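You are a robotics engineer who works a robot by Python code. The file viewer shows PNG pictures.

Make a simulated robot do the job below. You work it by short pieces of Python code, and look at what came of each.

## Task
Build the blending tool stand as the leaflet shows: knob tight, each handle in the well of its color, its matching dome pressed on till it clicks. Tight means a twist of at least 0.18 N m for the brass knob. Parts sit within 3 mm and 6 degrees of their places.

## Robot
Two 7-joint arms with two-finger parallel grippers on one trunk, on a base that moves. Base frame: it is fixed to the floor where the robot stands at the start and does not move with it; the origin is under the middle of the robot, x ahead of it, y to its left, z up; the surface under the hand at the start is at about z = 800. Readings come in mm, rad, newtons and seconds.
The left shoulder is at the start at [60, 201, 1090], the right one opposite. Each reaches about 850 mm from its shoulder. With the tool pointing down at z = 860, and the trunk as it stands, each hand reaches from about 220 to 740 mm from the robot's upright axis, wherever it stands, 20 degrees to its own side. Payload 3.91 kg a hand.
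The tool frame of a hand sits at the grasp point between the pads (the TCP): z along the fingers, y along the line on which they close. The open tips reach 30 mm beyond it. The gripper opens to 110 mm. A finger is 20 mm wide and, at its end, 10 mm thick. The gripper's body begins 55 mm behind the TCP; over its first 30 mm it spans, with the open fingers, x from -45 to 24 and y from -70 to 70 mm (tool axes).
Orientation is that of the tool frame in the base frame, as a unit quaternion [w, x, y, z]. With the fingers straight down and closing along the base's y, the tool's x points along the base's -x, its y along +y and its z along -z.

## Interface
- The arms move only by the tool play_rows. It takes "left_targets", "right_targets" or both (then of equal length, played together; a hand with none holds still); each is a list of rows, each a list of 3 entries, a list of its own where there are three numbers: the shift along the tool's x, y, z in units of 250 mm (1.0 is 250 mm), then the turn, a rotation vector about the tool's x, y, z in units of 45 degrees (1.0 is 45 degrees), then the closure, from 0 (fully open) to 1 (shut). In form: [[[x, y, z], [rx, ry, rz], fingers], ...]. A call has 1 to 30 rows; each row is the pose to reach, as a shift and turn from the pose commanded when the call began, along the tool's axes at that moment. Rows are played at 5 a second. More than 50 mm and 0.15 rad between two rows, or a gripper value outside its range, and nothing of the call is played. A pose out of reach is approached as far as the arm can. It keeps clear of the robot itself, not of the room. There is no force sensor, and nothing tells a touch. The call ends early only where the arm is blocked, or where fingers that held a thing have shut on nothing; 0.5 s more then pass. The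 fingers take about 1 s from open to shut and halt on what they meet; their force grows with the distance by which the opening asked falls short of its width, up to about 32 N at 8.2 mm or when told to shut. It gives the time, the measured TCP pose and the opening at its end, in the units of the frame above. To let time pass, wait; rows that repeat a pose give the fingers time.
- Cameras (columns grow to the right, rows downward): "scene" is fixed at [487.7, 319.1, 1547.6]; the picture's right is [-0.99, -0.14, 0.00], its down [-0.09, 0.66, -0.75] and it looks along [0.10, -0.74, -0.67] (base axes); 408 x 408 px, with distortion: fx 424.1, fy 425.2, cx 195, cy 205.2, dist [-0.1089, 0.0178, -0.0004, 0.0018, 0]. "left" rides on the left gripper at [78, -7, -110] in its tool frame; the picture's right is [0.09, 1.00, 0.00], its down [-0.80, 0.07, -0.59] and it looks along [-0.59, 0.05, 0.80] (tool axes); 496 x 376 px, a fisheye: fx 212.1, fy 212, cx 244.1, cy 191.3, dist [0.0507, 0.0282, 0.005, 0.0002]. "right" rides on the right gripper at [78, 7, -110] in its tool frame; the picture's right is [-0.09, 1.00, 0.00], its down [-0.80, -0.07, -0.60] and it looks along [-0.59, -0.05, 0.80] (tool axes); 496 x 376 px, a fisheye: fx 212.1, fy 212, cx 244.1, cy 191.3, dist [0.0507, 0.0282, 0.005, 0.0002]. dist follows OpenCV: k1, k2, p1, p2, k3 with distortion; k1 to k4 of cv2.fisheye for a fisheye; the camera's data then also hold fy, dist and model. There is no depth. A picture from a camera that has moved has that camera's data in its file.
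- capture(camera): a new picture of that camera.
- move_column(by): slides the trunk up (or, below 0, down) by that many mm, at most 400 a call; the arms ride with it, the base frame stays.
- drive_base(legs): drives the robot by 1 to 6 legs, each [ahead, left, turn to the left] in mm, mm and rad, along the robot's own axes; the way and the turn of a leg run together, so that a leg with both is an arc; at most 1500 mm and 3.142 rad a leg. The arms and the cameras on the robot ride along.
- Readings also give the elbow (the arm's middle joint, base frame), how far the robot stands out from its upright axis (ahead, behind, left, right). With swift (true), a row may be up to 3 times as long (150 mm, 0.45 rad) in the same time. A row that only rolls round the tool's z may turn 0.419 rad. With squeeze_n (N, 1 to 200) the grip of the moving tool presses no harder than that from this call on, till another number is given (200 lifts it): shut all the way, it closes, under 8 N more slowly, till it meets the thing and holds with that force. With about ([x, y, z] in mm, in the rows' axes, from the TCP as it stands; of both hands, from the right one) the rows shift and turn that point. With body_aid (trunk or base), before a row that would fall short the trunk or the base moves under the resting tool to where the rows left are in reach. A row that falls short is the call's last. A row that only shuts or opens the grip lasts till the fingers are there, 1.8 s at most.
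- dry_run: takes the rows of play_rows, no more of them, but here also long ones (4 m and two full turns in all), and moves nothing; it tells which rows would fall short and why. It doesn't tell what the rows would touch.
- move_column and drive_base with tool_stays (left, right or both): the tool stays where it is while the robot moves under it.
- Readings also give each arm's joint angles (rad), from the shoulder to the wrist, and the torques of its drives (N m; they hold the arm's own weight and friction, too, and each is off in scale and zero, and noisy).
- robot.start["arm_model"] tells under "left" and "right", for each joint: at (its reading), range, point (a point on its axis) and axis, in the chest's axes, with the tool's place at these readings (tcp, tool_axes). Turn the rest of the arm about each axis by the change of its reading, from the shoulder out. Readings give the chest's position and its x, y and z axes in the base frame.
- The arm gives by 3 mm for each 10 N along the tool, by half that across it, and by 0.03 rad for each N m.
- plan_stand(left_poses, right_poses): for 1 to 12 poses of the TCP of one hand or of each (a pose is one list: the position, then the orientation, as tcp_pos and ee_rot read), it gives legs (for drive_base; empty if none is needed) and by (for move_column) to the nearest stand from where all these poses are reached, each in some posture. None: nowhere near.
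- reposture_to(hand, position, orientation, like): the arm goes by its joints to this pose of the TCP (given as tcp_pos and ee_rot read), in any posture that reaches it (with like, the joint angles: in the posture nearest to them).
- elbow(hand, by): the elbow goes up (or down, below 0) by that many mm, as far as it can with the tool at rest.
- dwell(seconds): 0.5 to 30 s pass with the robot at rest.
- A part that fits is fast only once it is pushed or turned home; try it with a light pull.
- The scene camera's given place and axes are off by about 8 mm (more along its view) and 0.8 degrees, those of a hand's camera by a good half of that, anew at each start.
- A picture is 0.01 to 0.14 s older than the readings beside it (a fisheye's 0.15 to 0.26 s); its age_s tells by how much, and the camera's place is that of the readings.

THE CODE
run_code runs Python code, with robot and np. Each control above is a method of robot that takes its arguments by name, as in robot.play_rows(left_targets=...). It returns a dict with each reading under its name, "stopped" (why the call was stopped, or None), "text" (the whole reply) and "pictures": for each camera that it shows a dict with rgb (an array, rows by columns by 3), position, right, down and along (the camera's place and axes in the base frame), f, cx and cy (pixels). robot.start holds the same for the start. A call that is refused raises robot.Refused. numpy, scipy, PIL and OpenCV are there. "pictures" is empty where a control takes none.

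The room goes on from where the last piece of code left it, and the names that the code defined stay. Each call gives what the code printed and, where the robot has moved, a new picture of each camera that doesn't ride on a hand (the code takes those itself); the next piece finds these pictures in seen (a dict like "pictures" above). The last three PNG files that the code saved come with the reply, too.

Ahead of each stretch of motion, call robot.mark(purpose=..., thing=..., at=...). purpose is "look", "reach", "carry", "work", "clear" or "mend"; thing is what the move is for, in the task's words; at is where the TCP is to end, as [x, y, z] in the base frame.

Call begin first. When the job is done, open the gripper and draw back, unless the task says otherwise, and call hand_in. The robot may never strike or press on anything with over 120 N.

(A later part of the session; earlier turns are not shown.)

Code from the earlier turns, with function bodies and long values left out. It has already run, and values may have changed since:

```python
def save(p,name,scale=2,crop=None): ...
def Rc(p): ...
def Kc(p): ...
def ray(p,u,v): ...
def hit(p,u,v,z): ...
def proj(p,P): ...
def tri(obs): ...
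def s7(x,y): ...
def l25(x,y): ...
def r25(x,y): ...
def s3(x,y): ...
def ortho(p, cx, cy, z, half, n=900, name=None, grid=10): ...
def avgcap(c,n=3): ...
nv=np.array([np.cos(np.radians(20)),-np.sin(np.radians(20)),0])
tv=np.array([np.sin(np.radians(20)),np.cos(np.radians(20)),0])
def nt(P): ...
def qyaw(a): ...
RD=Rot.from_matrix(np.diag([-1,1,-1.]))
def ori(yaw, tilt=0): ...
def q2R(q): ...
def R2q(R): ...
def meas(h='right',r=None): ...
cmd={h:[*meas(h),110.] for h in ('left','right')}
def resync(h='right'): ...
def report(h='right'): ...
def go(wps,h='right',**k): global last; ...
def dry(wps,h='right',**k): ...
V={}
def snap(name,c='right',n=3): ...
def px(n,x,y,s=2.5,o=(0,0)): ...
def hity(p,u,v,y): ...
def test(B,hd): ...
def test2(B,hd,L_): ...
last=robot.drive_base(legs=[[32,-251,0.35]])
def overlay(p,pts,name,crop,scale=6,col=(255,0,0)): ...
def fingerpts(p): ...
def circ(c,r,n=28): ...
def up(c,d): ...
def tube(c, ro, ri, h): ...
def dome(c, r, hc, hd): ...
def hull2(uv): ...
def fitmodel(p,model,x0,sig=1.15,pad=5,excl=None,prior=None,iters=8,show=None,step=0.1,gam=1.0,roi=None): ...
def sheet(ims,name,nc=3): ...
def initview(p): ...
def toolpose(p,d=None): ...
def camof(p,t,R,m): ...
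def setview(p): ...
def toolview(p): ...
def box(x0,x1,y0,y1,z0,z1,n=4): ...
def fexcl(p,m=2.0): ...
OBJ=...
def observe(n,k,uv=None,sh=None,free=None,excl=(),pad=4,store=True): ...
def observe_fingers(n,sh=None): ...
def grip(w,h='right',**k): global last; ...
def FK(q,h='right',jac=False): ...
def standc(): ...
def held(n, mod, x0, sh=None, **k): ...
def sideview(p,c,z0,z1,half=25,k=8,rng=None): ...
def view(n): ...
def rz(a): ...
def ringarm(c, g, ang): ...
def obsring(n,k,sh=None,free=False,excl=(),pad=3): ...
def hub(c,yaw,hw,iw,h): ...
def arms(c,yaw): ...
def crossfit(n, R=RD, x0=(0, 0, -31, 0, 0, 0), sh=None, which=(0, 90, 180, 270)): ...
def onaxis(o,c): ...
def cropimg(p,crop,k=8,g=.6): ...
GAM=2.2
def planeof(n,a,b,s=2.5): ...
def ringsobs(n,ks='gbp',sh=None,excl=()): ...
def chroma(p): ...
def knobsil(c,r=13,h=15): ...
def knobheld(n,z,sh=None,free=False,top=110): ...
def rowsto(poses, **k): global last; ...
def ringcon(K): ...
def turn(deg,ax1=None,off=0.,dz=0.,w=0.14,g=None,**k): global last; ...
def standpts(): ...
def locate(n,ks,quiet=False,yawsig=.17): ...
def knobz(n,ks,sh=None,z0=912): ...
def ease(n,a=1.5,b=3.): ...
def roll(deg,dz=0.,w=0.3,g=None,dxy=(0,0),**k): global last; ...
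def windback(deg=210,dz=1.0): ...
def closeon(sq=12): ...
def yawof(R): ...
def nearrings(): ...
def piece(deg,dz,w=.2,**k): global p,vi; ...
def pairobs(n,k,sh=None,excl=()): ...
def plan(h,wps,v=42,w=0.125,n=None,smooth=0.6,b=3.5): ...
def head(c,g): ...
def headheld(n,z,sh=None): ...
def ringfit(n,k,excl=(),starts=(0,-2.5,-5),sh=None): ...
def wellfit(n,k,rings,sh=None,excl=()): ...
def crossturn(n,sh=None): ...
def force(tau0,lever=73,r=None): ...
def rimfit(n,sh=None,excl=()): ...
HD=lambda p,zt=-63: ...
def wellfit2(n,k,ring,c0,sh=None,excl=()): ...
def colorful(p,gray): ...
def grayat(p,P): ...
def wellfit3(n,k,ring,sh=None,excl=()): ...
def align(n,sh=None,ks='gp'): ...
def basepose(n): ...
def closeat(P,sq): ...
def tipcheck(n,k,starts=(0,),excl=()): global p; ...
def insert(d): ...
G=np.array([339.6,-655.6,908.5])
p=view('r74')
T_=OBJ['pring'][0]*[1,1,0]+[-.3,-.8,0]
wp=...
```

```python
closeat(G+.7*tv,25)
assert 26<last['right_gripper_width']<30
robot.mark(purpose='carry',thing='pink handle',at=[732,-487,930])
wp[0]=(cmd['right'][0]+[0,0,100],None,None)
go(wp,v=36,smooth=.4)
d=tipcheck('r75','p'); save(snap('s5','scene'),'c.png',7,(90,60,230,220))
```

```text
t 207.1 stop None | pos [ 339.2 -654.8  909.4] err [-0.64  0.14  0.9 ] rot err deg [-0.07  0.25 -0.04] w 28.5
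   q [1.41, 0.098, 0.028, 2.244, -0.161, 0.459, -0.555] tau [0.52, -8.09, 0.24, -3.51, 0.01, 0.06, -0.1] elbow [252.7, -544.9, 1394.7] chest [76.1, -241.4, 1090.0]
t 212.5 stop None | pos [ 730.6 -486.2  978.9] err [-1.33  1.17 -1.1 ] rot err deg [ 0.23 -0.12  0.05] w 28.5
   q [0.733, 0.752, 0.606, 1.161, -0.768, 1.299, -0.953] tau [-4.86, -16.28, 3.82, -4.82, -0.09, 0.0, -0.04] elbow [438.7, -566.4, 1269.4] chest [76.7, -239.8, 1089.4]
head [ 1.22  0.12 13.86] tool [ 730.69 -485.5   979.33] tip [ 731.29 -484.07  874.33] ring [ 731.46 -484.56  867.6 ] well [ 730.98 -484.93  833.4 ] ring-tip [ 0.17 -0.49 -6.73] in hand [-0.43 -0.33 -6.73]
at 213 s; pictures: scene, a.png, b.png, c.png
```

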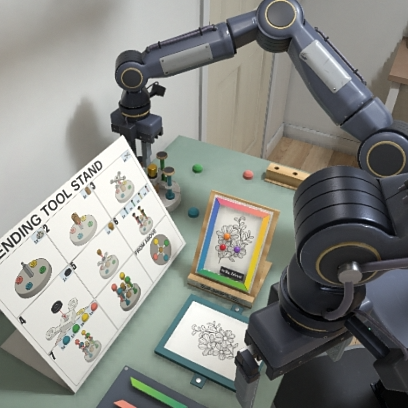

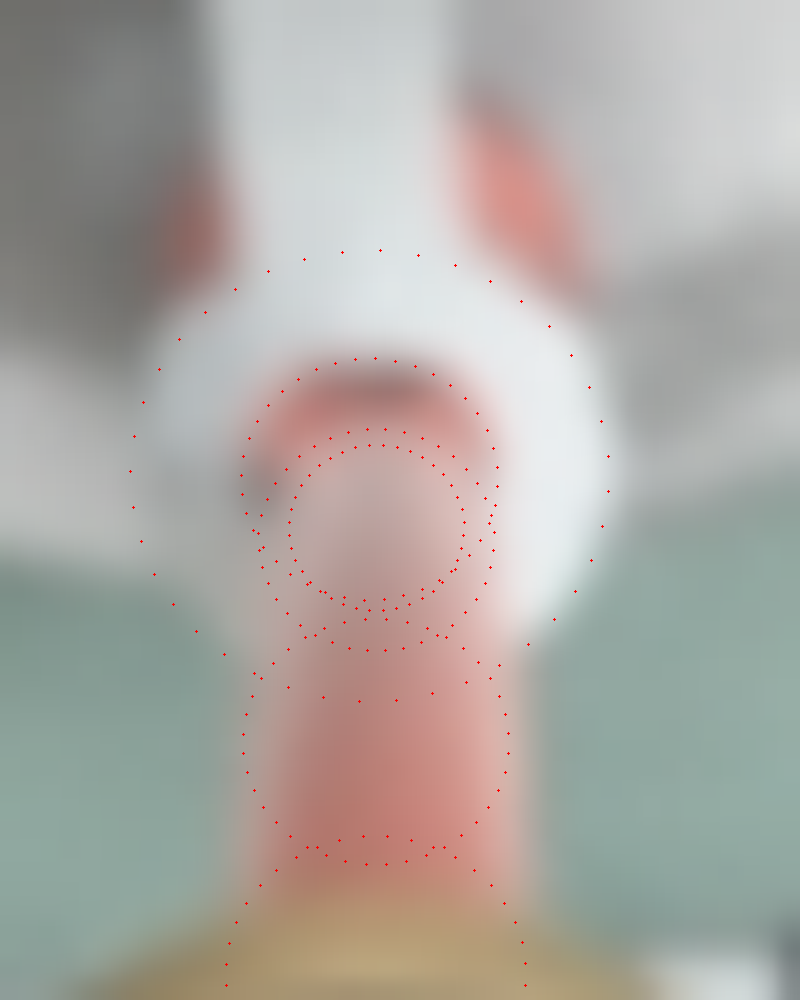

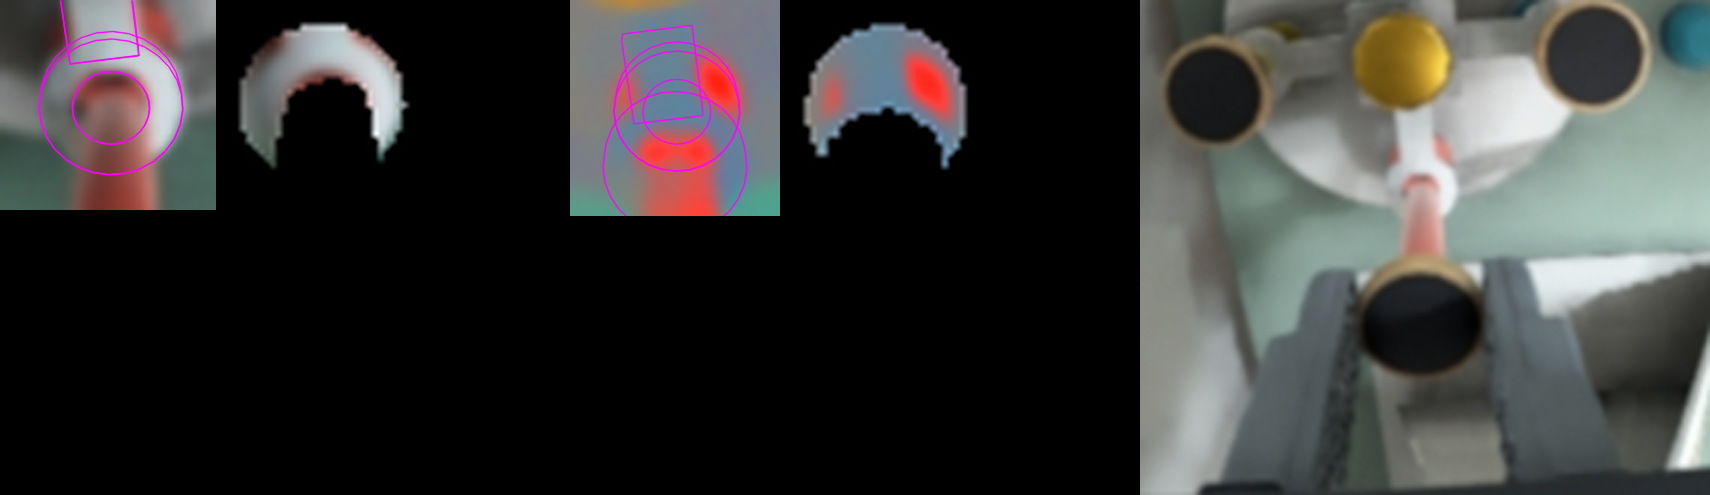

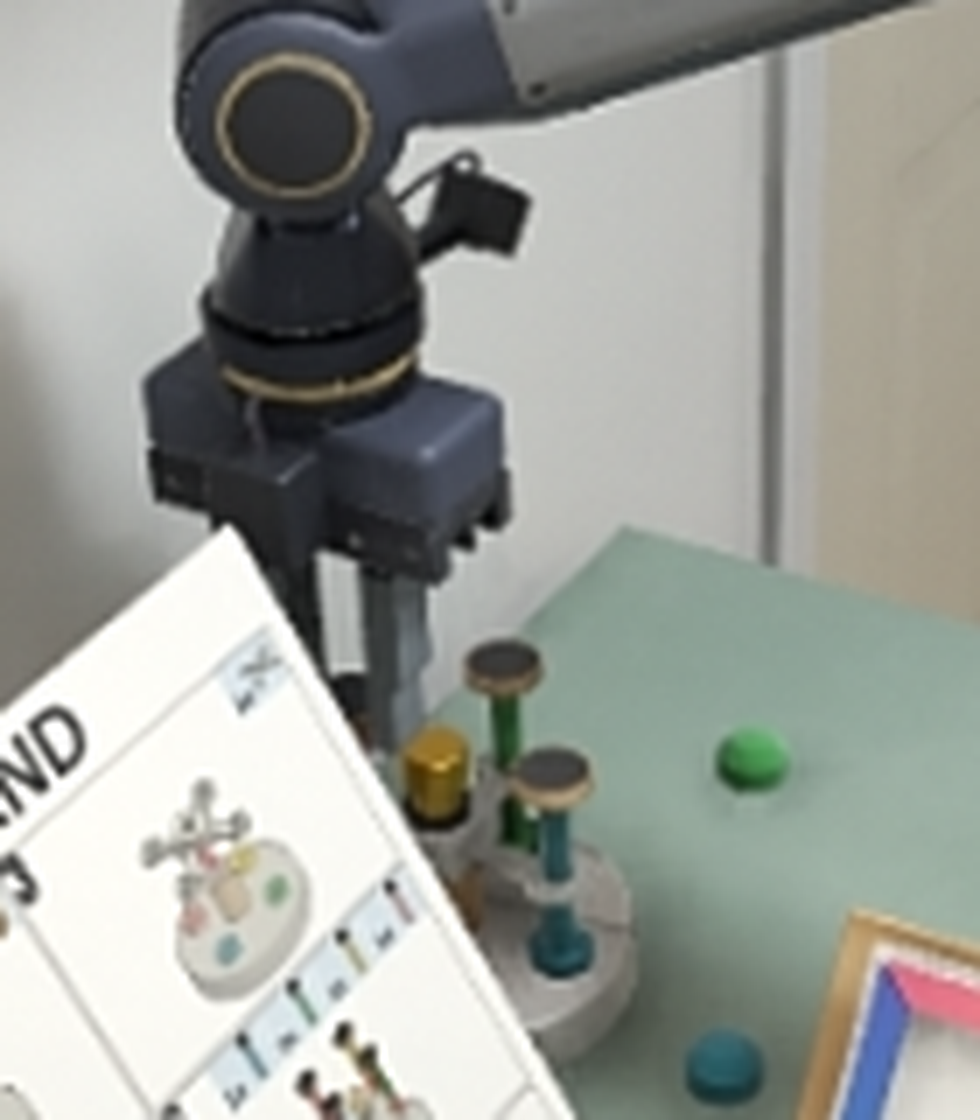

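```python
ok=insert(np.array([.05,-.6,0])); print(ok)
p=view('r76'); print(headheld('r76',-17.3),p['tpic'])
if ok:
    robot.mark(purpose='clear',thing='pink handle',at=[732,-488,975])
    grip(44); p=view('r77'); print(headheld('r77',-16))
save(p,'a.png',2.5)
```

```text
t 213.7 stop None | pos [ 731.9 -486.8  966.1] err [-0.08  1.17  0.1 ] rot err deg [ 0.23 -0.12  0.05] w 28.5
   q [0.738, 0.77, 0.597, 1.169, -0.775, 1.271, -0.949] tau [-4.31, -16.67, 4.03, -5.23, -0.01, 0.0, -0.12] elbow [442.8, -566.5, 1264.1] chest [76.8, -239.9, 1089.4]
F [-0.06  0.12  0.77] 0.10000000000002274
t 215.5 stop None | pos [ 733.6 -485.2  932. ] err [1.62 2.77 2.7 ] rot err deg [ 0.23 -0.12  0.05] w 28.5
   q [0.745, 0.817, 0.569, 1.192, -0.796, 1.201, -0.935] tau [-3.32, -13.44, 2.77, -3.71, -0.01, -0.13, -0.15] elbow [451.4, -568.4, 1247.7] chest [76.2, -239.7, 1089.5]
F [ 0.38  0.28 -6.81] 2.7000000000000455
True
(array([ 1.41,  0.03, 13.97]), np.float64(4.615775342171085)) [ 730.87 -486.8   932.76]
t 216.4 stop None | pos [ 733.7 -487.4  928.6] err [ 1.72  0.57 -0.7 ] rot err deg [ 0.16 -0.03  0.05] w 44.3
   q [0.747, 0.82, 0.567, 1.192, -0.796, 1.196, -0.935] tau [-4.25, -17.26, 4.15, -4.65, -0.05, -0.01, -0.07] elbow [450.5, -569.2, 1247.6] chest [76.7, -239.8, 1089.3]
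(array([ 3.6 ,  0.85, 14.2 ]), np.float64(3.4084440642752796))
at 216 s; pictures: scene, a.png
```

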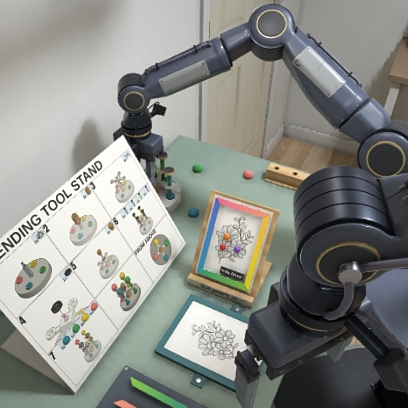

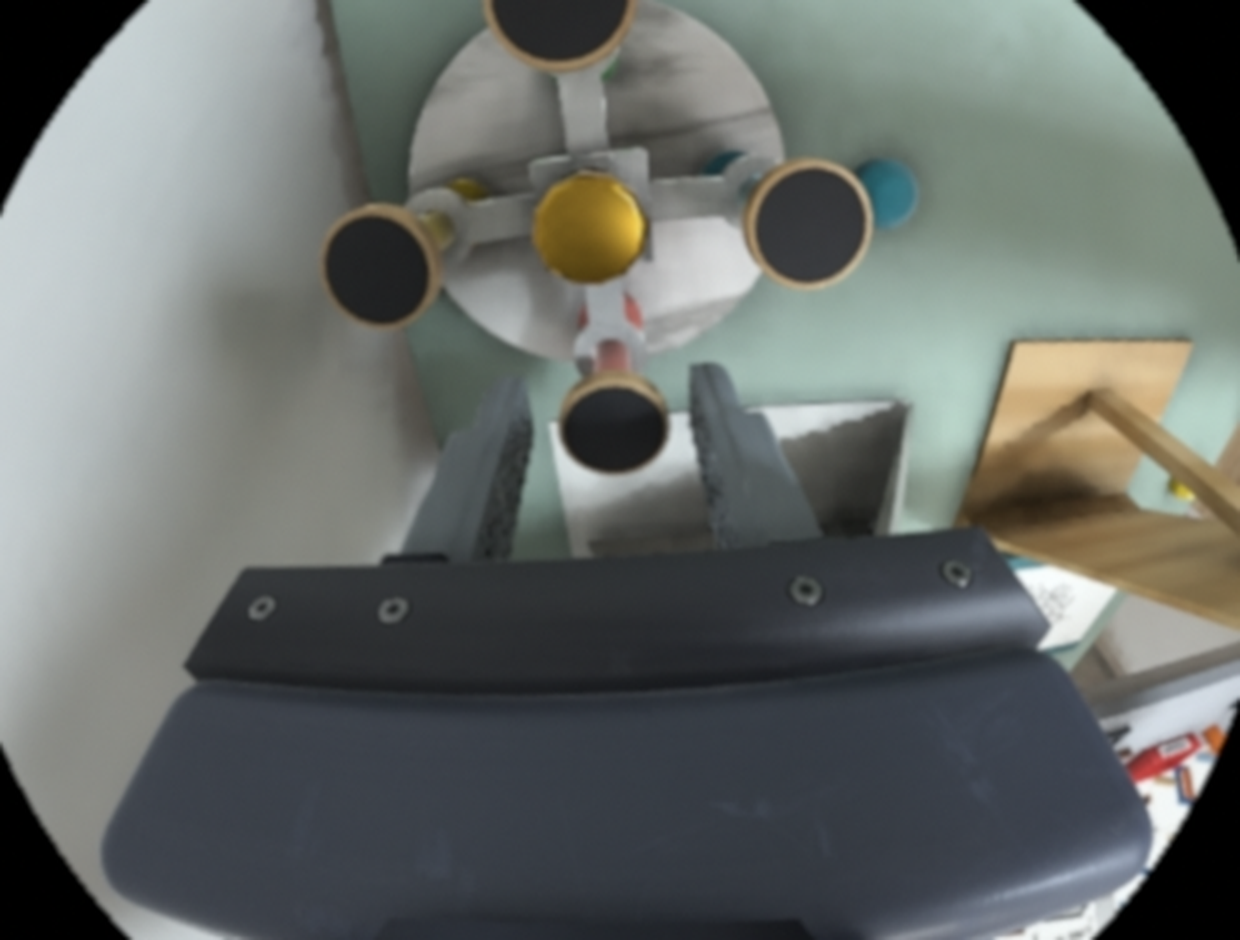

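```python
def headfit(n,k,z=914.5,sh=None,excl=()):
    c=OBJ[k+'ring'][0]; x,e=fitmodel(V[n],lambda x:[[circ([x[0],x[1],z-.5],15.2)],[circ([x[0],x[1],z],x[2])]],[c[0],c[1],13.5],sig=1,gam=GAM,pad=1.5,show=sh,excl=list(excl)); return x
sh=[];OB={}
for k,ns in dict(b=['r66','r68','r69','r75','r76','r77'],g=['r71','r72','r73'],y=['r73','r75','r76','r77'],p=['r77']).items():
    OB[k]=[]
    for n in ns:
        x=headfit(n,k,sh=sh); print(k,n,x,x[:2]-OBJ[k+'well'][0][:2]); OB[k].append((V[n],*proj(V[n],[x[0],x[1],914.5])))
    if k in 'by': print(tri(OB[k]))
sheet([sideview(V['r12'],OBJ['ydome'][0],780,840,25,8,(0,255)),sideview(V['r12'],OBJ['pdome'][0],780,840,25,8,(0,255)),sideview(V['r67'],OBJ['pdome'][0],780,840,25,8,(0,255)),sideview(V['r49'],OBJ['pdome'][0],780,840,25,8,(0,255)),sideview(V['r6'],OBJ['bdome'][0],780,840,25,8,(0,255)),sideview(V['r5'],OBJ['gdome'][0],780,840,25,8,(0,255)),sideview(V['s0'],hit(*s3(862,938),809),780,840,25,8,(0,255)),sideview(V['s5'],hit(*s7(374,577),809),780,840,25,8,(0,255))],'b.png',4)
print({k:OBJ[k+'dome'][0] for k in 'bgyp'})
```

```text
b r66 [ 669.09 -517.14   13.64] [0.25 0.63]
b r68 [ 669.05 -516.94   13.44] [0.21 0.83]
b r69 [ 668.9  -518.22   13.41] [ 0.06 -0.45]
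b r75 [ 668.07 -515.37   13.38] [-0.77  2.4 ]
b r76 [ 668.89 -515.51   13.57] [0.05 2.26]
b r77 [ 669.28 -516.06   13.53] [0.44 1.71]
(array([ 668.94, -516.35,  914.13]), [array([ 1.6, -1.2]), array([ 0.5, -0. ]), array([1.8, 0.7]), array([-1.6, -0.8]), array([-0.7, -1.4]), array([ 0.2, -0.8])])
g r71 [ 699.66 -582.29   13.69] [-0.51 -1.13]
g r72 [ 700.53 -583.15   13.65] [ 0.36 -1.99]
g r73 [ 700.25 -582.15   13.71] [ 0.08 -0.99]
y r73 [ 764.58 -549.86   13.64] [ 1.02 -0.03]
y r75 [ 762.65 -547.83   13.53] [-0.91  2.  ]
y r76 [ 764.53 -548.43   13.6 ] [0.97 1.4 ]
y r77 [ 764.68 -549.04   13.62] [1.12 0.79]
(array([ 760.91, -548.45,  921.13]), [array([-0.5,  0.1]), array([-1. , -0.2]), array([ 0.5, -0.1]), array([1.2, 0.8])])
p r77 [ 732.2  -485.3    12.86] [-0.03  1.14]
{'b': array([ 602.69, -488.48,  799.69]), 'g': array([ 618.46, -678.17,  799.75]), 'y': array([ 365.8 , -209.7 ,  799.72]), 'p': array([ 470.4 , -669.99,  799.71])}
at 216 s; pictures: b.png
```

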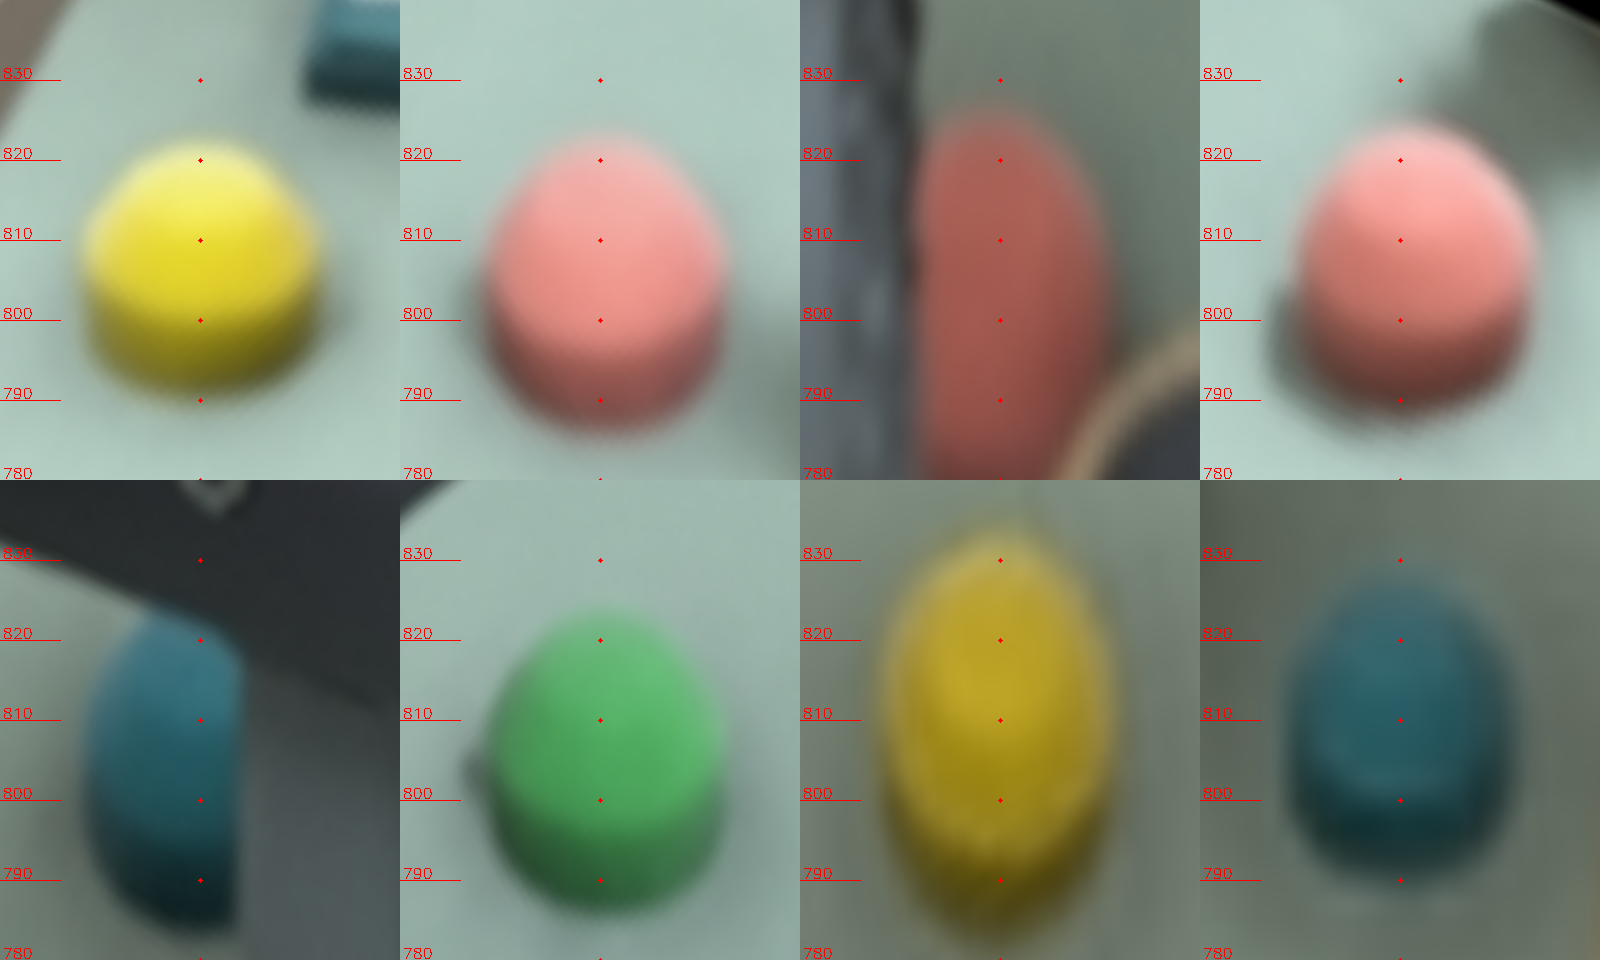

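```python
robot.mark(purpose='reach',thing='blue dome',at=[603,-488,832])
G=np.array([602.3,-489.4,831.6]); P0=cmd['right'][0]
wp=[(P0+[0,0,50],None,None),(P0+[0,0,55]-40*tv-25*nv,None,None),(G*[1,1,0]+[0,0,975],ori(-20),None),(G,None,None)]
go(wp,v=30,smooth=.35)
p=view('r78')
def domem(c,r=15): return [[np.vstack([circ(c,r),circ(up(c,9),r),circ(up(c,16),r*.7),circ(up(c,19.5),r*.25)])]]
def domeheld(n,z,sh=None): return held(n,lambda x:domem([x[0],x[1],z],x[2])+[[np.vstack([circ([x[0],x[1],z+9],x[2]),circ([x[0],x[1],z+16],10.5),circ([x[0],x[1],z+19.5],3.7)])]],[0,0,15],sh,pad=2)
sh=[];z=799.8-toolpose(p)[0][2];print(z,domeheld('r78',z,sh));sheet(sh,'b.png');save(p,'a.png',6,(160,80,330,220))
```

```text
t 221.5 stop None | pos [ 602.1 -488.3  832. ] err [-0.2  1.1  0.4] rot err deg [ 0.02  0.11 -0.04] w 44.3
   q [0.71, 0.691, 0.209, 1.768, -0.764, 0.644, 0.75] tau [-3.4, -14.43, 2.72, -2.97, -0.08, -0.03, -0.06] elbow [427.6, -558.7, 1287.8] chest [76.5, -239.8, 1089.4]
-31.159434216419868 (array([ 0.3 , -0.16, 14.95]), np.float64(1.0829603397053846))
at 222 s; pictures: scene, b.png, a.png
```

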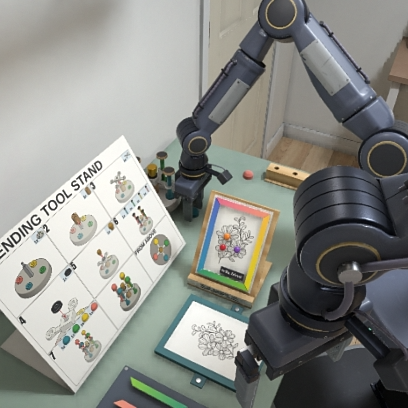

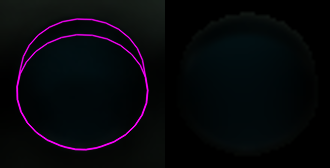

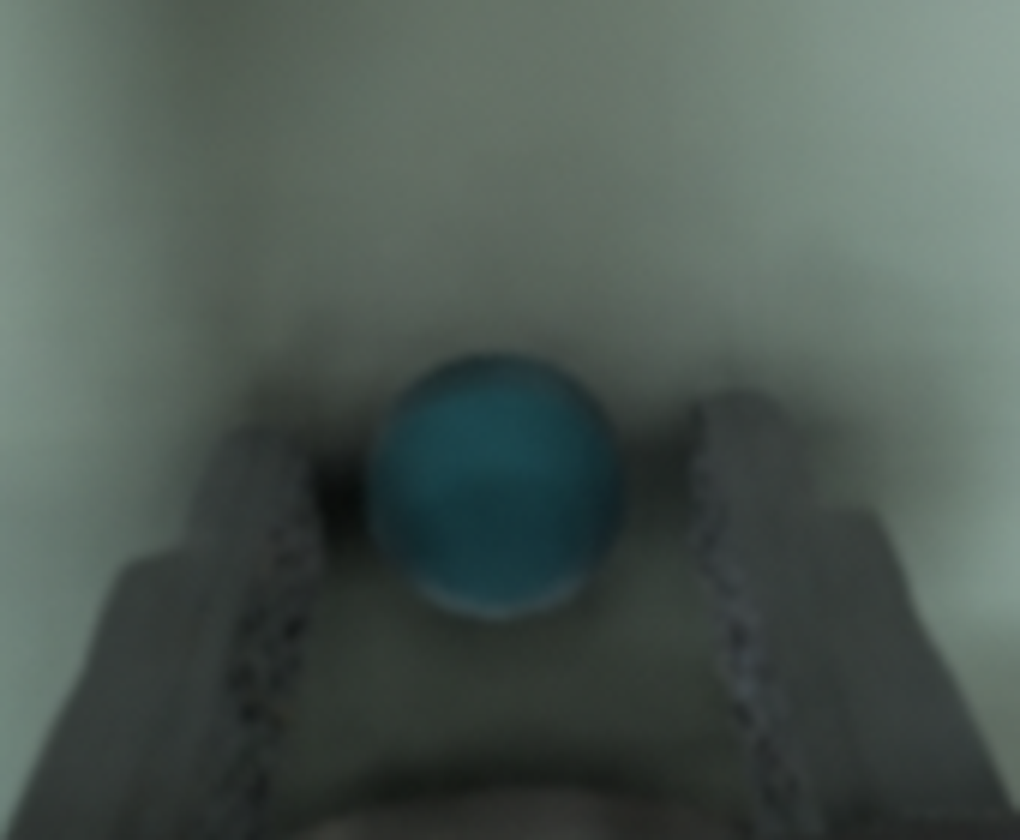

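```python
closeon(32)
assert 26<last['right_gripper_width']<30.5
robot.mark(purpose='carry',thing='blue dome',at=[669,-517,946])
T_=np.array([668.5,-518.1,0])
go([(G*[1,1,0]+[0,0,985],None,None),(T_+[0,0,985],None,None),(T_+[0,0,964],None,None)],v=28,smooth=.35)
def domecheck(n,k,zd=-31.6):
    global p
    p=view(n); sh=[]; x,_=domeheld(n,zd,sh); t,R=toolpose(p); Rh=R*RD.inv(); db=t+Rh.apply([x[0],x[1],zd])
    ex=fexcl(p,1)+[hull2(proj(p,t+Rh.apply(domem([x[0],x[1],zd],16.5)[0][0])))[1]]
    h=headfit(n,k,sh=sh,excl=ex); d=np.r_[h[:2]-db[:2],0]; print('dome in hand',x,'tool',t,'dome',db,'head',h,'delta',d)
    overlay(p,proj(p,np.vstack([t+Rh.apply(circ([x[0],x[1],zd],15,60)),circ([h[0],h[1],914.5],13.5,60),circ([h[0],h[1],914],15.2,60)])),'a.png',(205,110,285,195),10); sheet(sh,'b.png'); return d
d=domecheck('r79','b')
```

```text
t 222.8 stop None | pos [ 602.3 -488.1  832.4] err [0.  1.3 0.8] rot err deg [ 0.04  0.23 -0.04] w 28.2
   q [0.71, 0.691, 0.211, 1.766, -0.763, 0.649, 0.747] tau [-3.31, -14.42, 2.82, -3.35, 0.03, 0.11, -0.11] elbow [427.6, -558.7, 1287.8] chest [76.5, -239.8, 1089.4]
t 225.5 stop None | pos [ 668.1 -516.3  963.3] err [-0.4  1.8 -0.7] rot err deg [-0.07  0.25 -0.04] w 28.2
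   q [0.721, 0.55, 0.333, 1.456, -0.564, 1.073, 0.506] tau [-3.77, -14.56, 3.04, -5.16, -0.04, 0.0, -0.08] elbow [395.9, -556.6, 1320.9] chest [76.5, -239.9, 1088.9]
dome in hand [ 0.76 -0.31 15.63] tool [ 667.59 -516.7   964.05] dome [ 668.09 -517.3   932.45] head [ 669.29 -516.7    14.73] delta [1.21 0.6  0.  ]
at 226 s; pictures: scene, a.png, b.png
```

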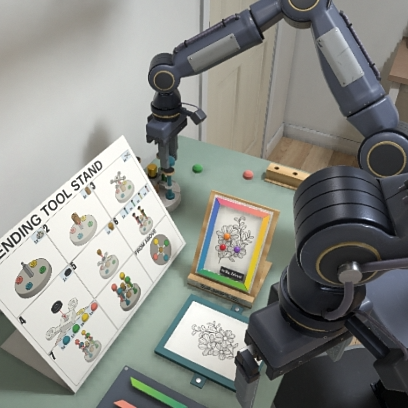

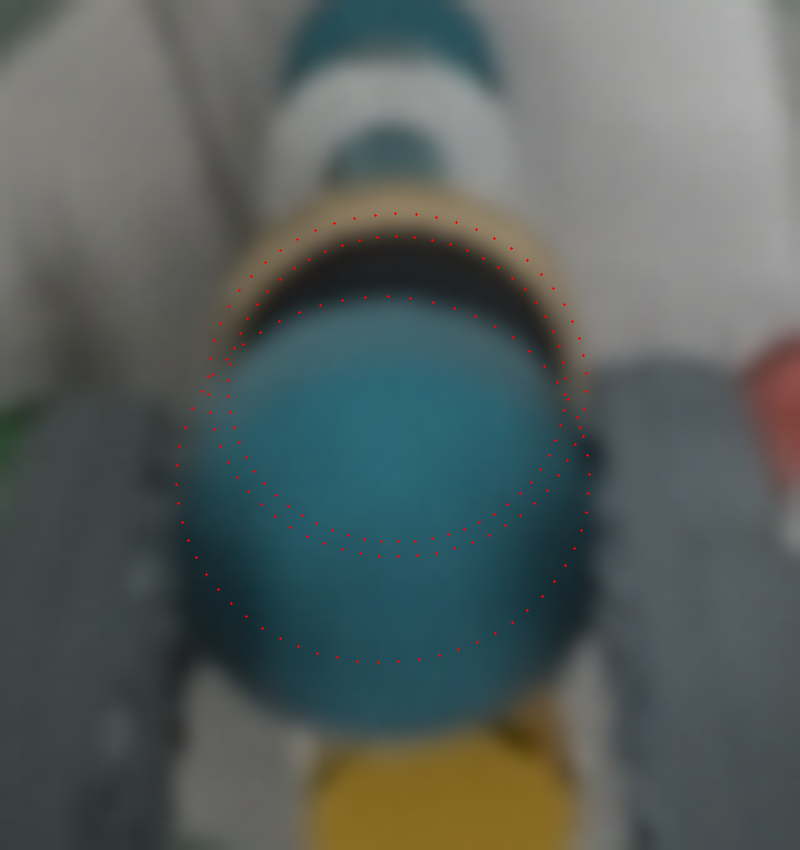

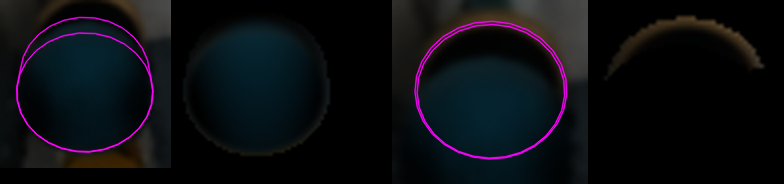

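```python
def headfit2(n,k,z=914.5,sh=None,excl=(),c=None):
    c=OBJ[k+'ring'][0] if c is None else c
    x,e=fitmodel(V[n],lambda x:[[np.r_[circ([x[0],x[1],z-.5],15.2),circ([x[0],x[1],z-6],15.2)]],[circ([x[0],x[1],z],13.55)]],c[:2],sig=1,gam=GAM,pad=1.5,show=sh,excl=list(excl)); return x
print(headfit2('r79','b',excl=fexcl(p,1)+[hull2(proj(p,toolpose(p)[0]+(toolpose(p)[1]*RD.inv()).apply(domem([.5,0,-31.6],16.5)[0][0])))[1]]))
robot.mark(purpose='work',thing='blue dome',at=[669,-517,942])
P=cmd['right'][0]+[.55,.5,0]; t0=np.array(last['right_joint torques'])
go([(np.r_[P[:2],957],None,None),(np.r_[P[:2],941],None,None)],v=5,smooth=.2)
print('F',force(t0,32))
p=view('r80'); print(domeheld('r80',-31.6),p['tpic'])
sheet([cropimg(V[n],(205,100,285,195),8,1) for n in ('r79','r80')]+[cropimg(snap('s6','scene'),(145,155,190,215),13,1)],'a.png')
```

```text
[ 668.48 -516.09]
t 227.2 stop None | pos [ 669.2 -514.8  944.2] err [0.15 2.8  3.2 ] rot err deg [0.13 0.09 0.08] w 28.2
   q [0.721, 0.588, 0.319, 1.461, -0.574, 1.028, 0.513] tau [-3.18, -11.61, 1.79, -4.16, -0.25, 0.01, -0.02] elbow [405.4, -558.6, 1312.5] chest [75.8, -239.8, 1090.3]
F [ 0.2  -0.87 -5.96]
(array([ 0.24,  0.3 , 15.12]), np.float64(2.890647362905704)) [ 668.8  -517.    942.97]
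at 227 s; pictures: scene, a.png
```

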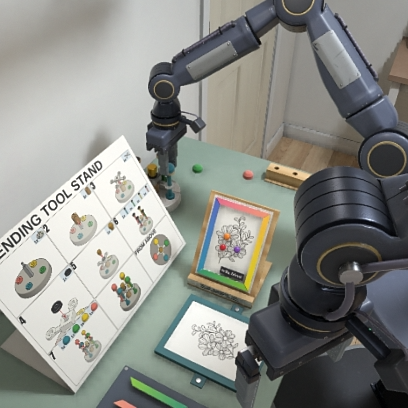

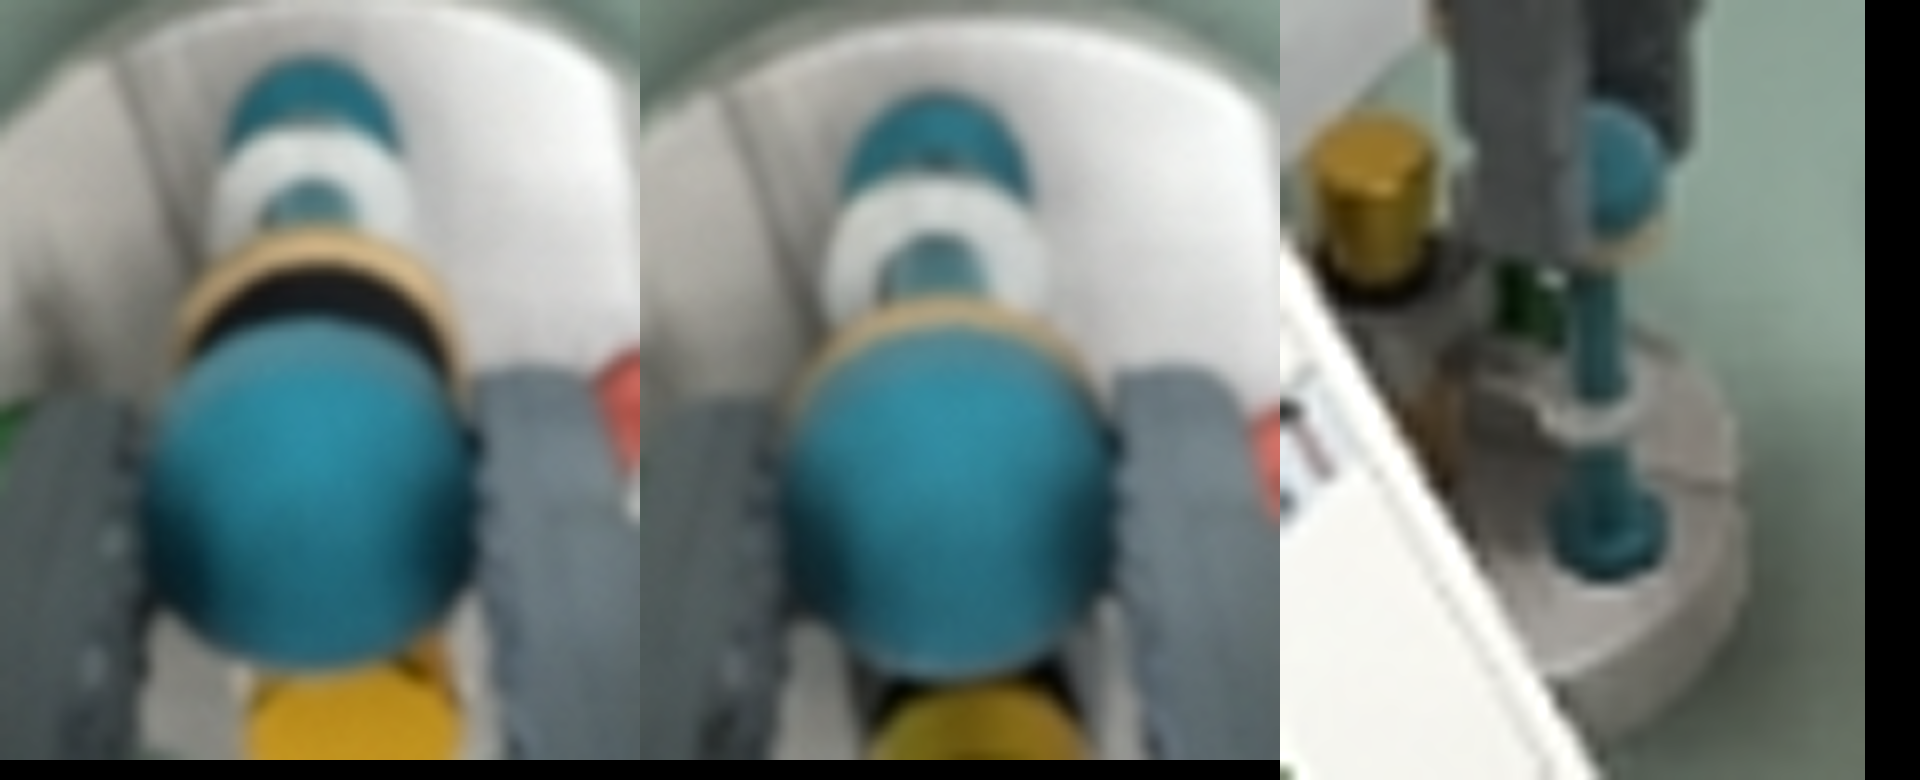

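```python
go([(np.r_[P[:2],938],None,None)],n=2,b=1)
print('F',force(t0,32))
p=view('r81'); print(p['tpic'])
go([(np.r_[P[:2],948],None,None)],v=4)
print('F',force(t0,32))
p=view('r82'); print(p['tpic'])
sheet([cropimg(V[n],(205,100,285,195),7,1) for n in ('r80','r81','r82')],'a.png')
sheet([cropimg(V['s6'],(145,155,190,215),13,1),cropimg(snap('s7','scene'),(145,155,190,215),13,1)],'b.png')
```

```text
t 227.8 stop None | pos [ 669.6 -514.3  944.1] err [0.55 3.3  6.1 ] rot err deg [0.02 0.11 0.08] w 28.2
   q [0.717, 0.592, 0.318, 1.457, -0.576, 1.031, 0.515] tau [-2.67, -9.29, 1.24, -3.0, -0.13, -0.37, -0.07] elbow [405.8, -562.1, 1310.4] chest [76.6, -237.7, 1089.3]
F [  1.57  -0.17 -12.27]
[ 669.17 -516.42  944.31]
t 229.4 stop None | pos [ 670.7 -516.   947.7] err [ 1.65  1.6  -0.3 ] rot err deg [0.15 0.21 0.08] w 28.2
   q [0.719, 0.581, 0.319, 1.459, -0.569, 1.037, 0.508] tau [-2.95, -14.88, 2.75, -5.42, -0.27, 0.24, -0.1] elbow [401.2, -559.9, 1313.9] chest [76.7, -240.6, 1089.7]
F [-0.77 -1.23  1.04]
[ 667.81 -518.55  947.19]
at 229 s; pictures: scene, a.png, b.png
```

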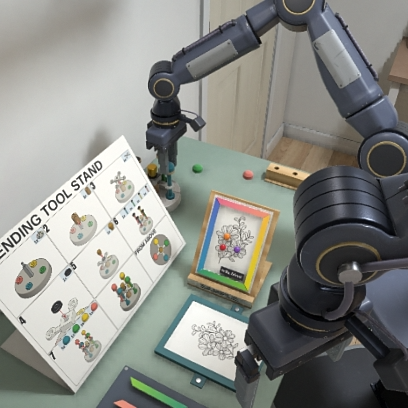

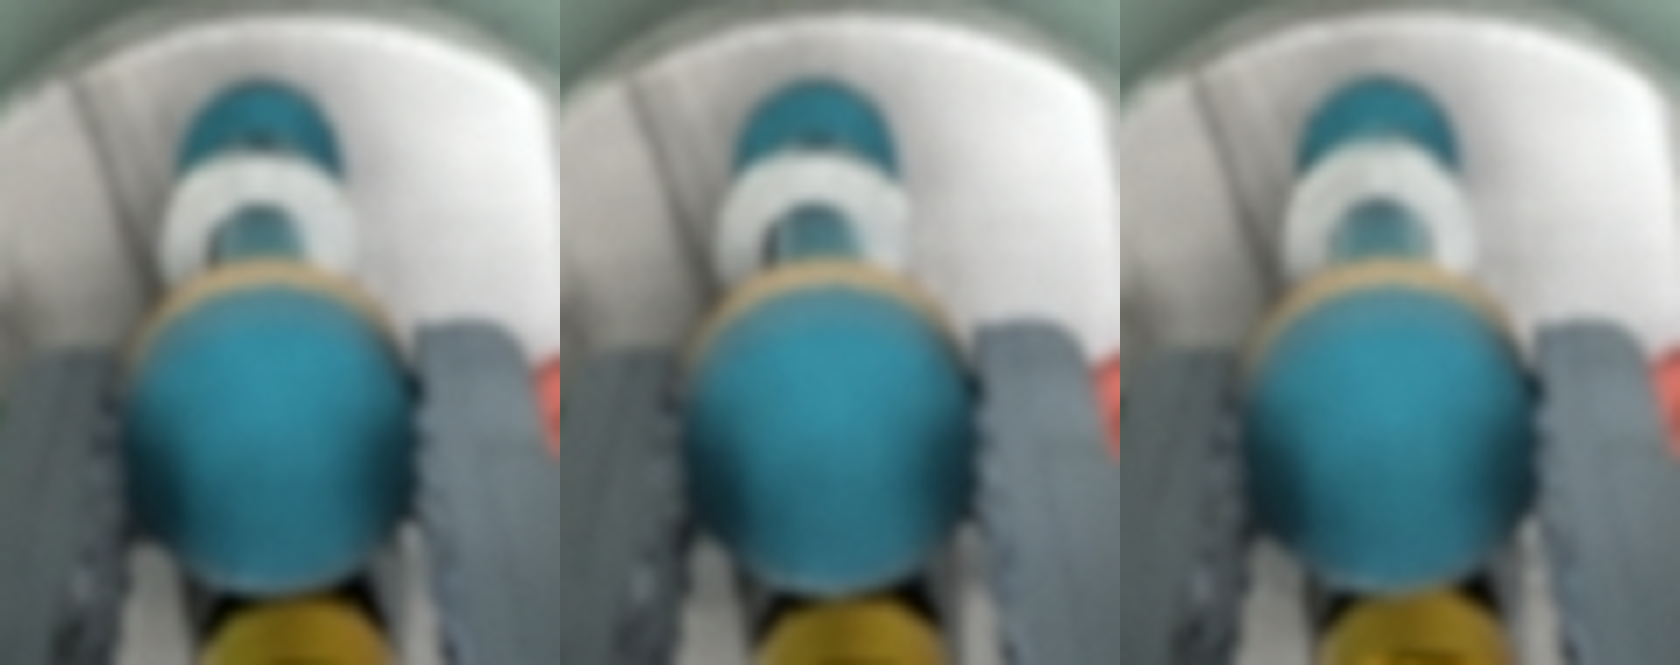

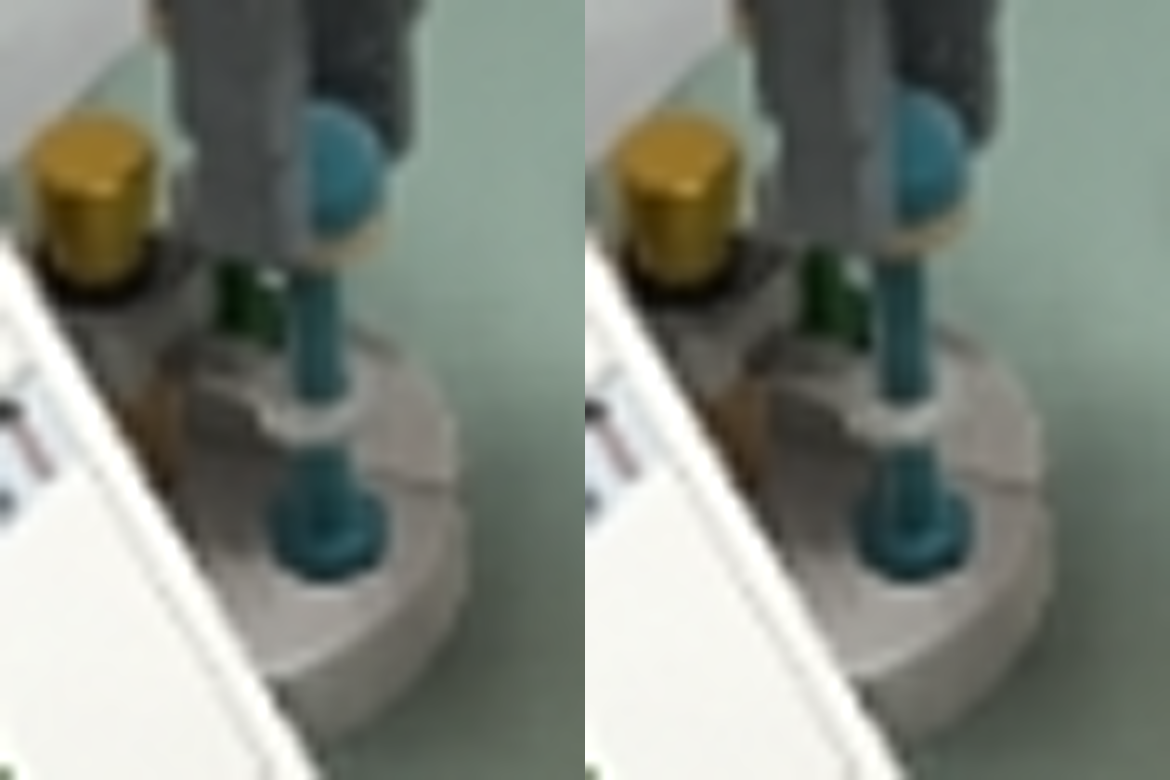

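```python
P=P+[-.1,-.4,0]
go([(np.r_[P[:2],933.5],None,None)],v=4,b=2.5)
print('F',force(t0,32))
p=view('r83'); print(p['tpic'])
def prof(n):
    im=255*(V[n]['rgb']/255)**2.2; a=im[130:148,240:247].mean(1); return a
for n in ('r80','r81','r82','r83'):
    a=prof(n); r=a[:,0]-a[:,2]; r=r-r[[0,1,2,-3,-2,-1]].mean(); r=np.maximum(r-.3*r.max(),0); print(n,'wood rim row %.2f'%(130+(r*np.arange(18)).sum()/r.sum()),'width %.2f'%(r.sum()/r.max()),domeheld(n,-31.6)[0])
sheet([cropimg(V[n],(205,100,285,195),7,1) for n in ('r81','r82','r83')],'a.png')
```

```text
t 230.8 stop None | pos [ 670.7 -515.2  943.1] err [1.75 2.8  9.6 ] rot err deg [-0.02 -0.11 -0.04] w 28.2
   q [0.712, 0.593, 0.311, 1.456, -0.578, 1.026, 0.515] tau [-0.24, -4.53, 0.03, -0.46, 0.0, -0.25, -0.12] elbow [406.4, -557.1, 1312.2] chest [75.3, -239.7, 1089.8]
F [  1.     0.14 -22.62]
[ 669.94 -516.86  943.82]
r80 wood rim row 138.24 width 3.22 [ 0.24  0.3  15.12]
r81 wood rim row 138.25 width 3.22 [ 0.27  0.35 15.16]
r82 wood rim row 138.25 width 3.25 [ 0.22  0.27 15.12]
r83 wood rim row 138.29 width 3.26 [ 0.1   0.34 15.17]
at 231 s; pictures: scene, a.png
```

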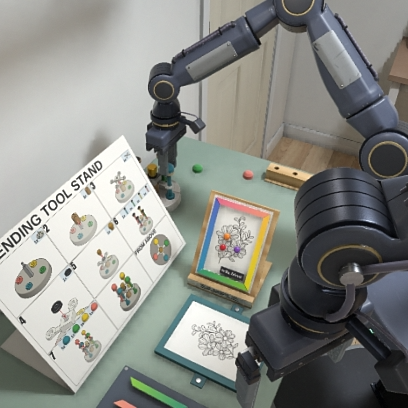

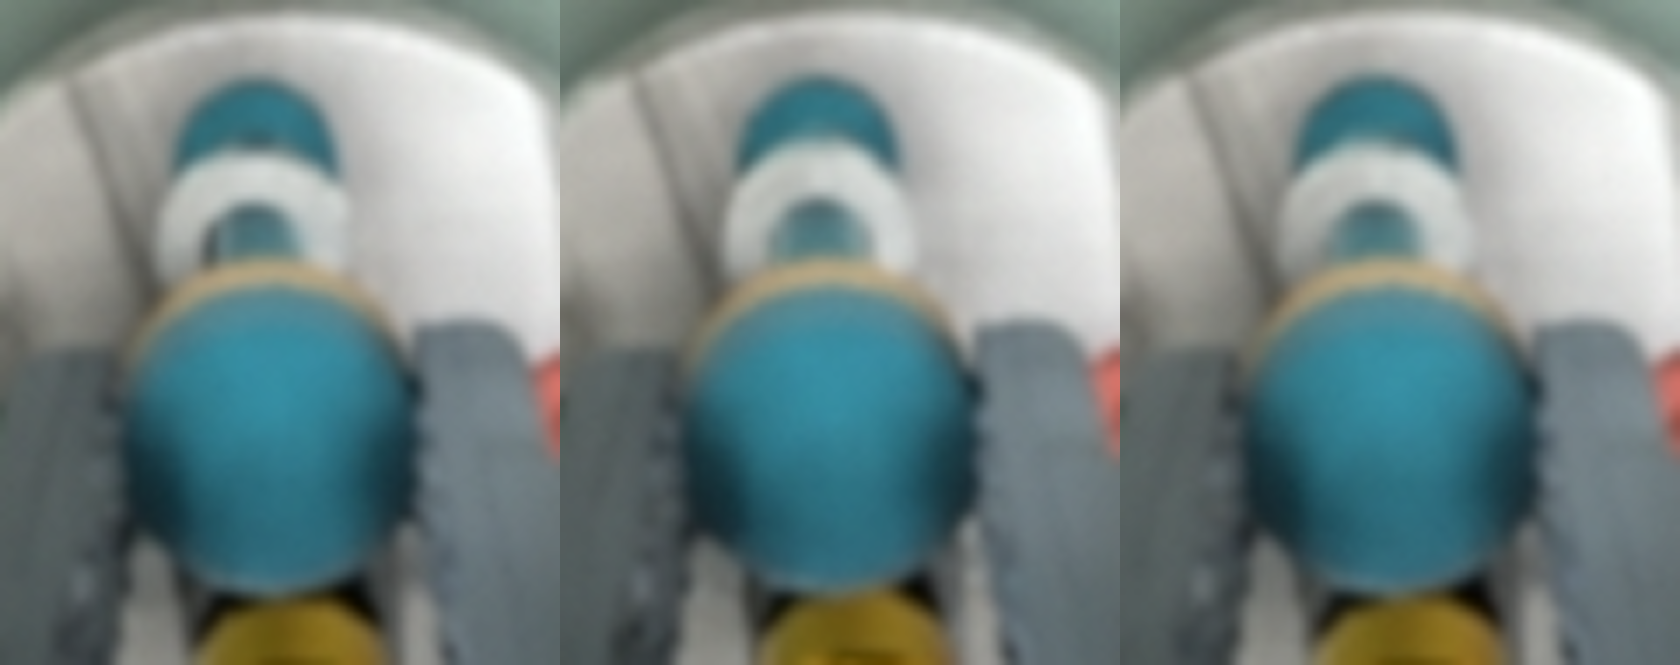

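```python
robot.mark(purpose='clear',thing='blue dome',at=[669,-518,990])
go([(np.r_[P[:2],943.2],None,None)],n=2,b=1); grip(44)
p=view('r84'); print(domeheld('r84',-31.3))
robot.mark(purpose='reach',thing='green dome',at=[618,-678,833])
G=np.array([617.9,-679.1,833.])
go([(np.r_[P[:2],992],None,None),(np.r_[G[:2],975],ori(25),None),(G,None,None)],v=32,smooth=.45)
p=view('r85'); sh=[];z=799.8-toolpose(p)[0][2];print(z,domeheld('r85',z,sh));sheet([cropimg(V[n],(185,90,305,205),6,1) for n in ('r84','r85')]+sh,'a.png')
```

```text
t 231.4 stop None | pos [ 670.3 -515.3  943.4] err [1.35 2.7  0.2 ] rot err deg [-0.15 -0.21  0.08] w 28.2
   q [0.712, 0.583, 0.311, 1.468, -0.574, 1.021, 0.515] tau [-2.75, -14.32, 2.49, -4.05, 0.03, 0.3, -0.11] elbow [406.4, -559.8, 1317.1] chest [77.2, -239.9, 1089.3]
t 232.2 stop None | pos [ 668.  -516.7  944.3] err [-0.95  1.3   1.1 ] rot err deg [-0.04 -0.23 -0.04] w 44.1
   q [0.716, 0.581, 0.309, 1.471, -0.574, 1.016, 0.513] tau [-4.25, -14.44, 3.02, -5.48, -0.05, 0.17, -0.06] elbow [402.2, -562.9, 1309.4] chest [77.1, -240.0, 1089.7]
(array([ 1.2 , -1.24, 15.78]), np.float64(2.823734326038467))
t 236.1 stop None | pos [ 618.  -677.1  833.7] err [0.1 2.  0.7] rot err deg [ 0.11  0.02 -0.04] w 44.1
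   q [1.147, 0.761, 0.379, 1.395, -0.651, 0.841, -0.59] tau [-2.73, -17.01, 2.72, -4.14, -0.05, 0.0, -0.03] elbow [388.9, -641.3, 1246.7] chest [77.4, -241.0, 1091.3]
-33.75694599296094 (array([ 0.2 ,  0.5 , 14.61]), np.float64(1.444529827877946))
at 236 s; pictures: scene
```

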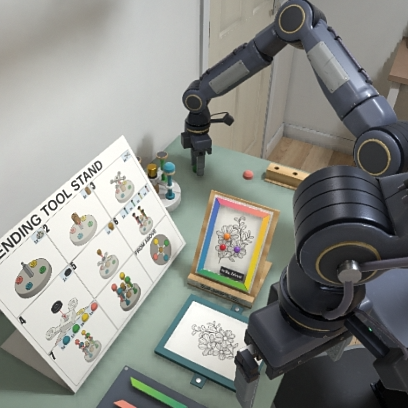

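```python
sheet([cropimg(V[n],(185,90,305,205),6,1) for n in ('r84','r85')],'c.png')
closeon(32)
assert 26<last['right_gripper_width']<30.5
robot.mark(purpose='carry',thing='green dome',at=[700,-582,945])
T_=np.array([699.4,-582.9,0])
go([(np.r_[G[:2],975],None,None),(T_+[0,0,988],None,None),(T_+[0,0,966],None,None)],v=30,smooth=.4)
def domecheck(n,k,zd,xin):
    global p
    p=view(n); sh=[]; x,_=domeheld(n,zd,sh); t,R=toolpose(p); Rh=R*RD.inv(); db=t+Rh.apply([xin,0,zd])
    ex=fexcl(p,1)+[hull2(proj(p,t+Rh.apply(domem([xin,0,zd],16.5)[0][0])))[1]]
    h=headfit2(n,k,sh=sh,excl=ex,c=db); d=np.r_[h[:2]-db[:2],0]; print('dome in hand',x,'tool',t,'dome',db,'head',h,'delta',d)
    overlay(p,proj(p,np.vstack([t+Rh.apply(circ([xin,0,zd],15,60)),circ([h[0],h[1],914.5],13.5,60),circ([h[0],h[1],914],15.2,60)])),'a.png',(205,110,285,195),10); sheet(sh,'b.png'); return d
d=domecheck('r86','g',-33.7,.3)
```

```text
t 237.1 stop None | pos [ 618.1 -677.2  833.6] err [0.2 1.9 0.6] rot err deg [-0.25  0.06  0.07] w 27.8
   q [1.14, 0.759, 0.372, 1.398, -0.658, 0.84, -0.581] tau [-2.41, -16.28, 2.96, -4.54, -0.03, 0.09, -0.09] elbow [385.9, -639.4, 1248.8] chest [77.4, -241.0, 1091.3]
t 240.1 stop None | pos [ 700.4 -581.6  967.2] err [1.  1.3 1.2] rot err deg [ 0.25 -0.06  0.07] w 27.8
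   q [0.883, 0.663, 0.478, 1.218, -0.634, 1.199, -0.407] tau [-3.54, -16.22, 3.3, -5.45, 0.0, 0.08, -0.13] elbow [408.1, -589.3, 1282.6] chest [77.6, -240.8, 1091.4]
dome in hand [-0.74  0.11 16.44] tool [ 700.18 -581.73  966.96] dome [ 700.5  -581.47  933.26] head [ 701.84 -581.54] delta [ 1.34 -0.07  0.  ]
at 240 s; pictures: scene, c.png, a.png, b.png
```

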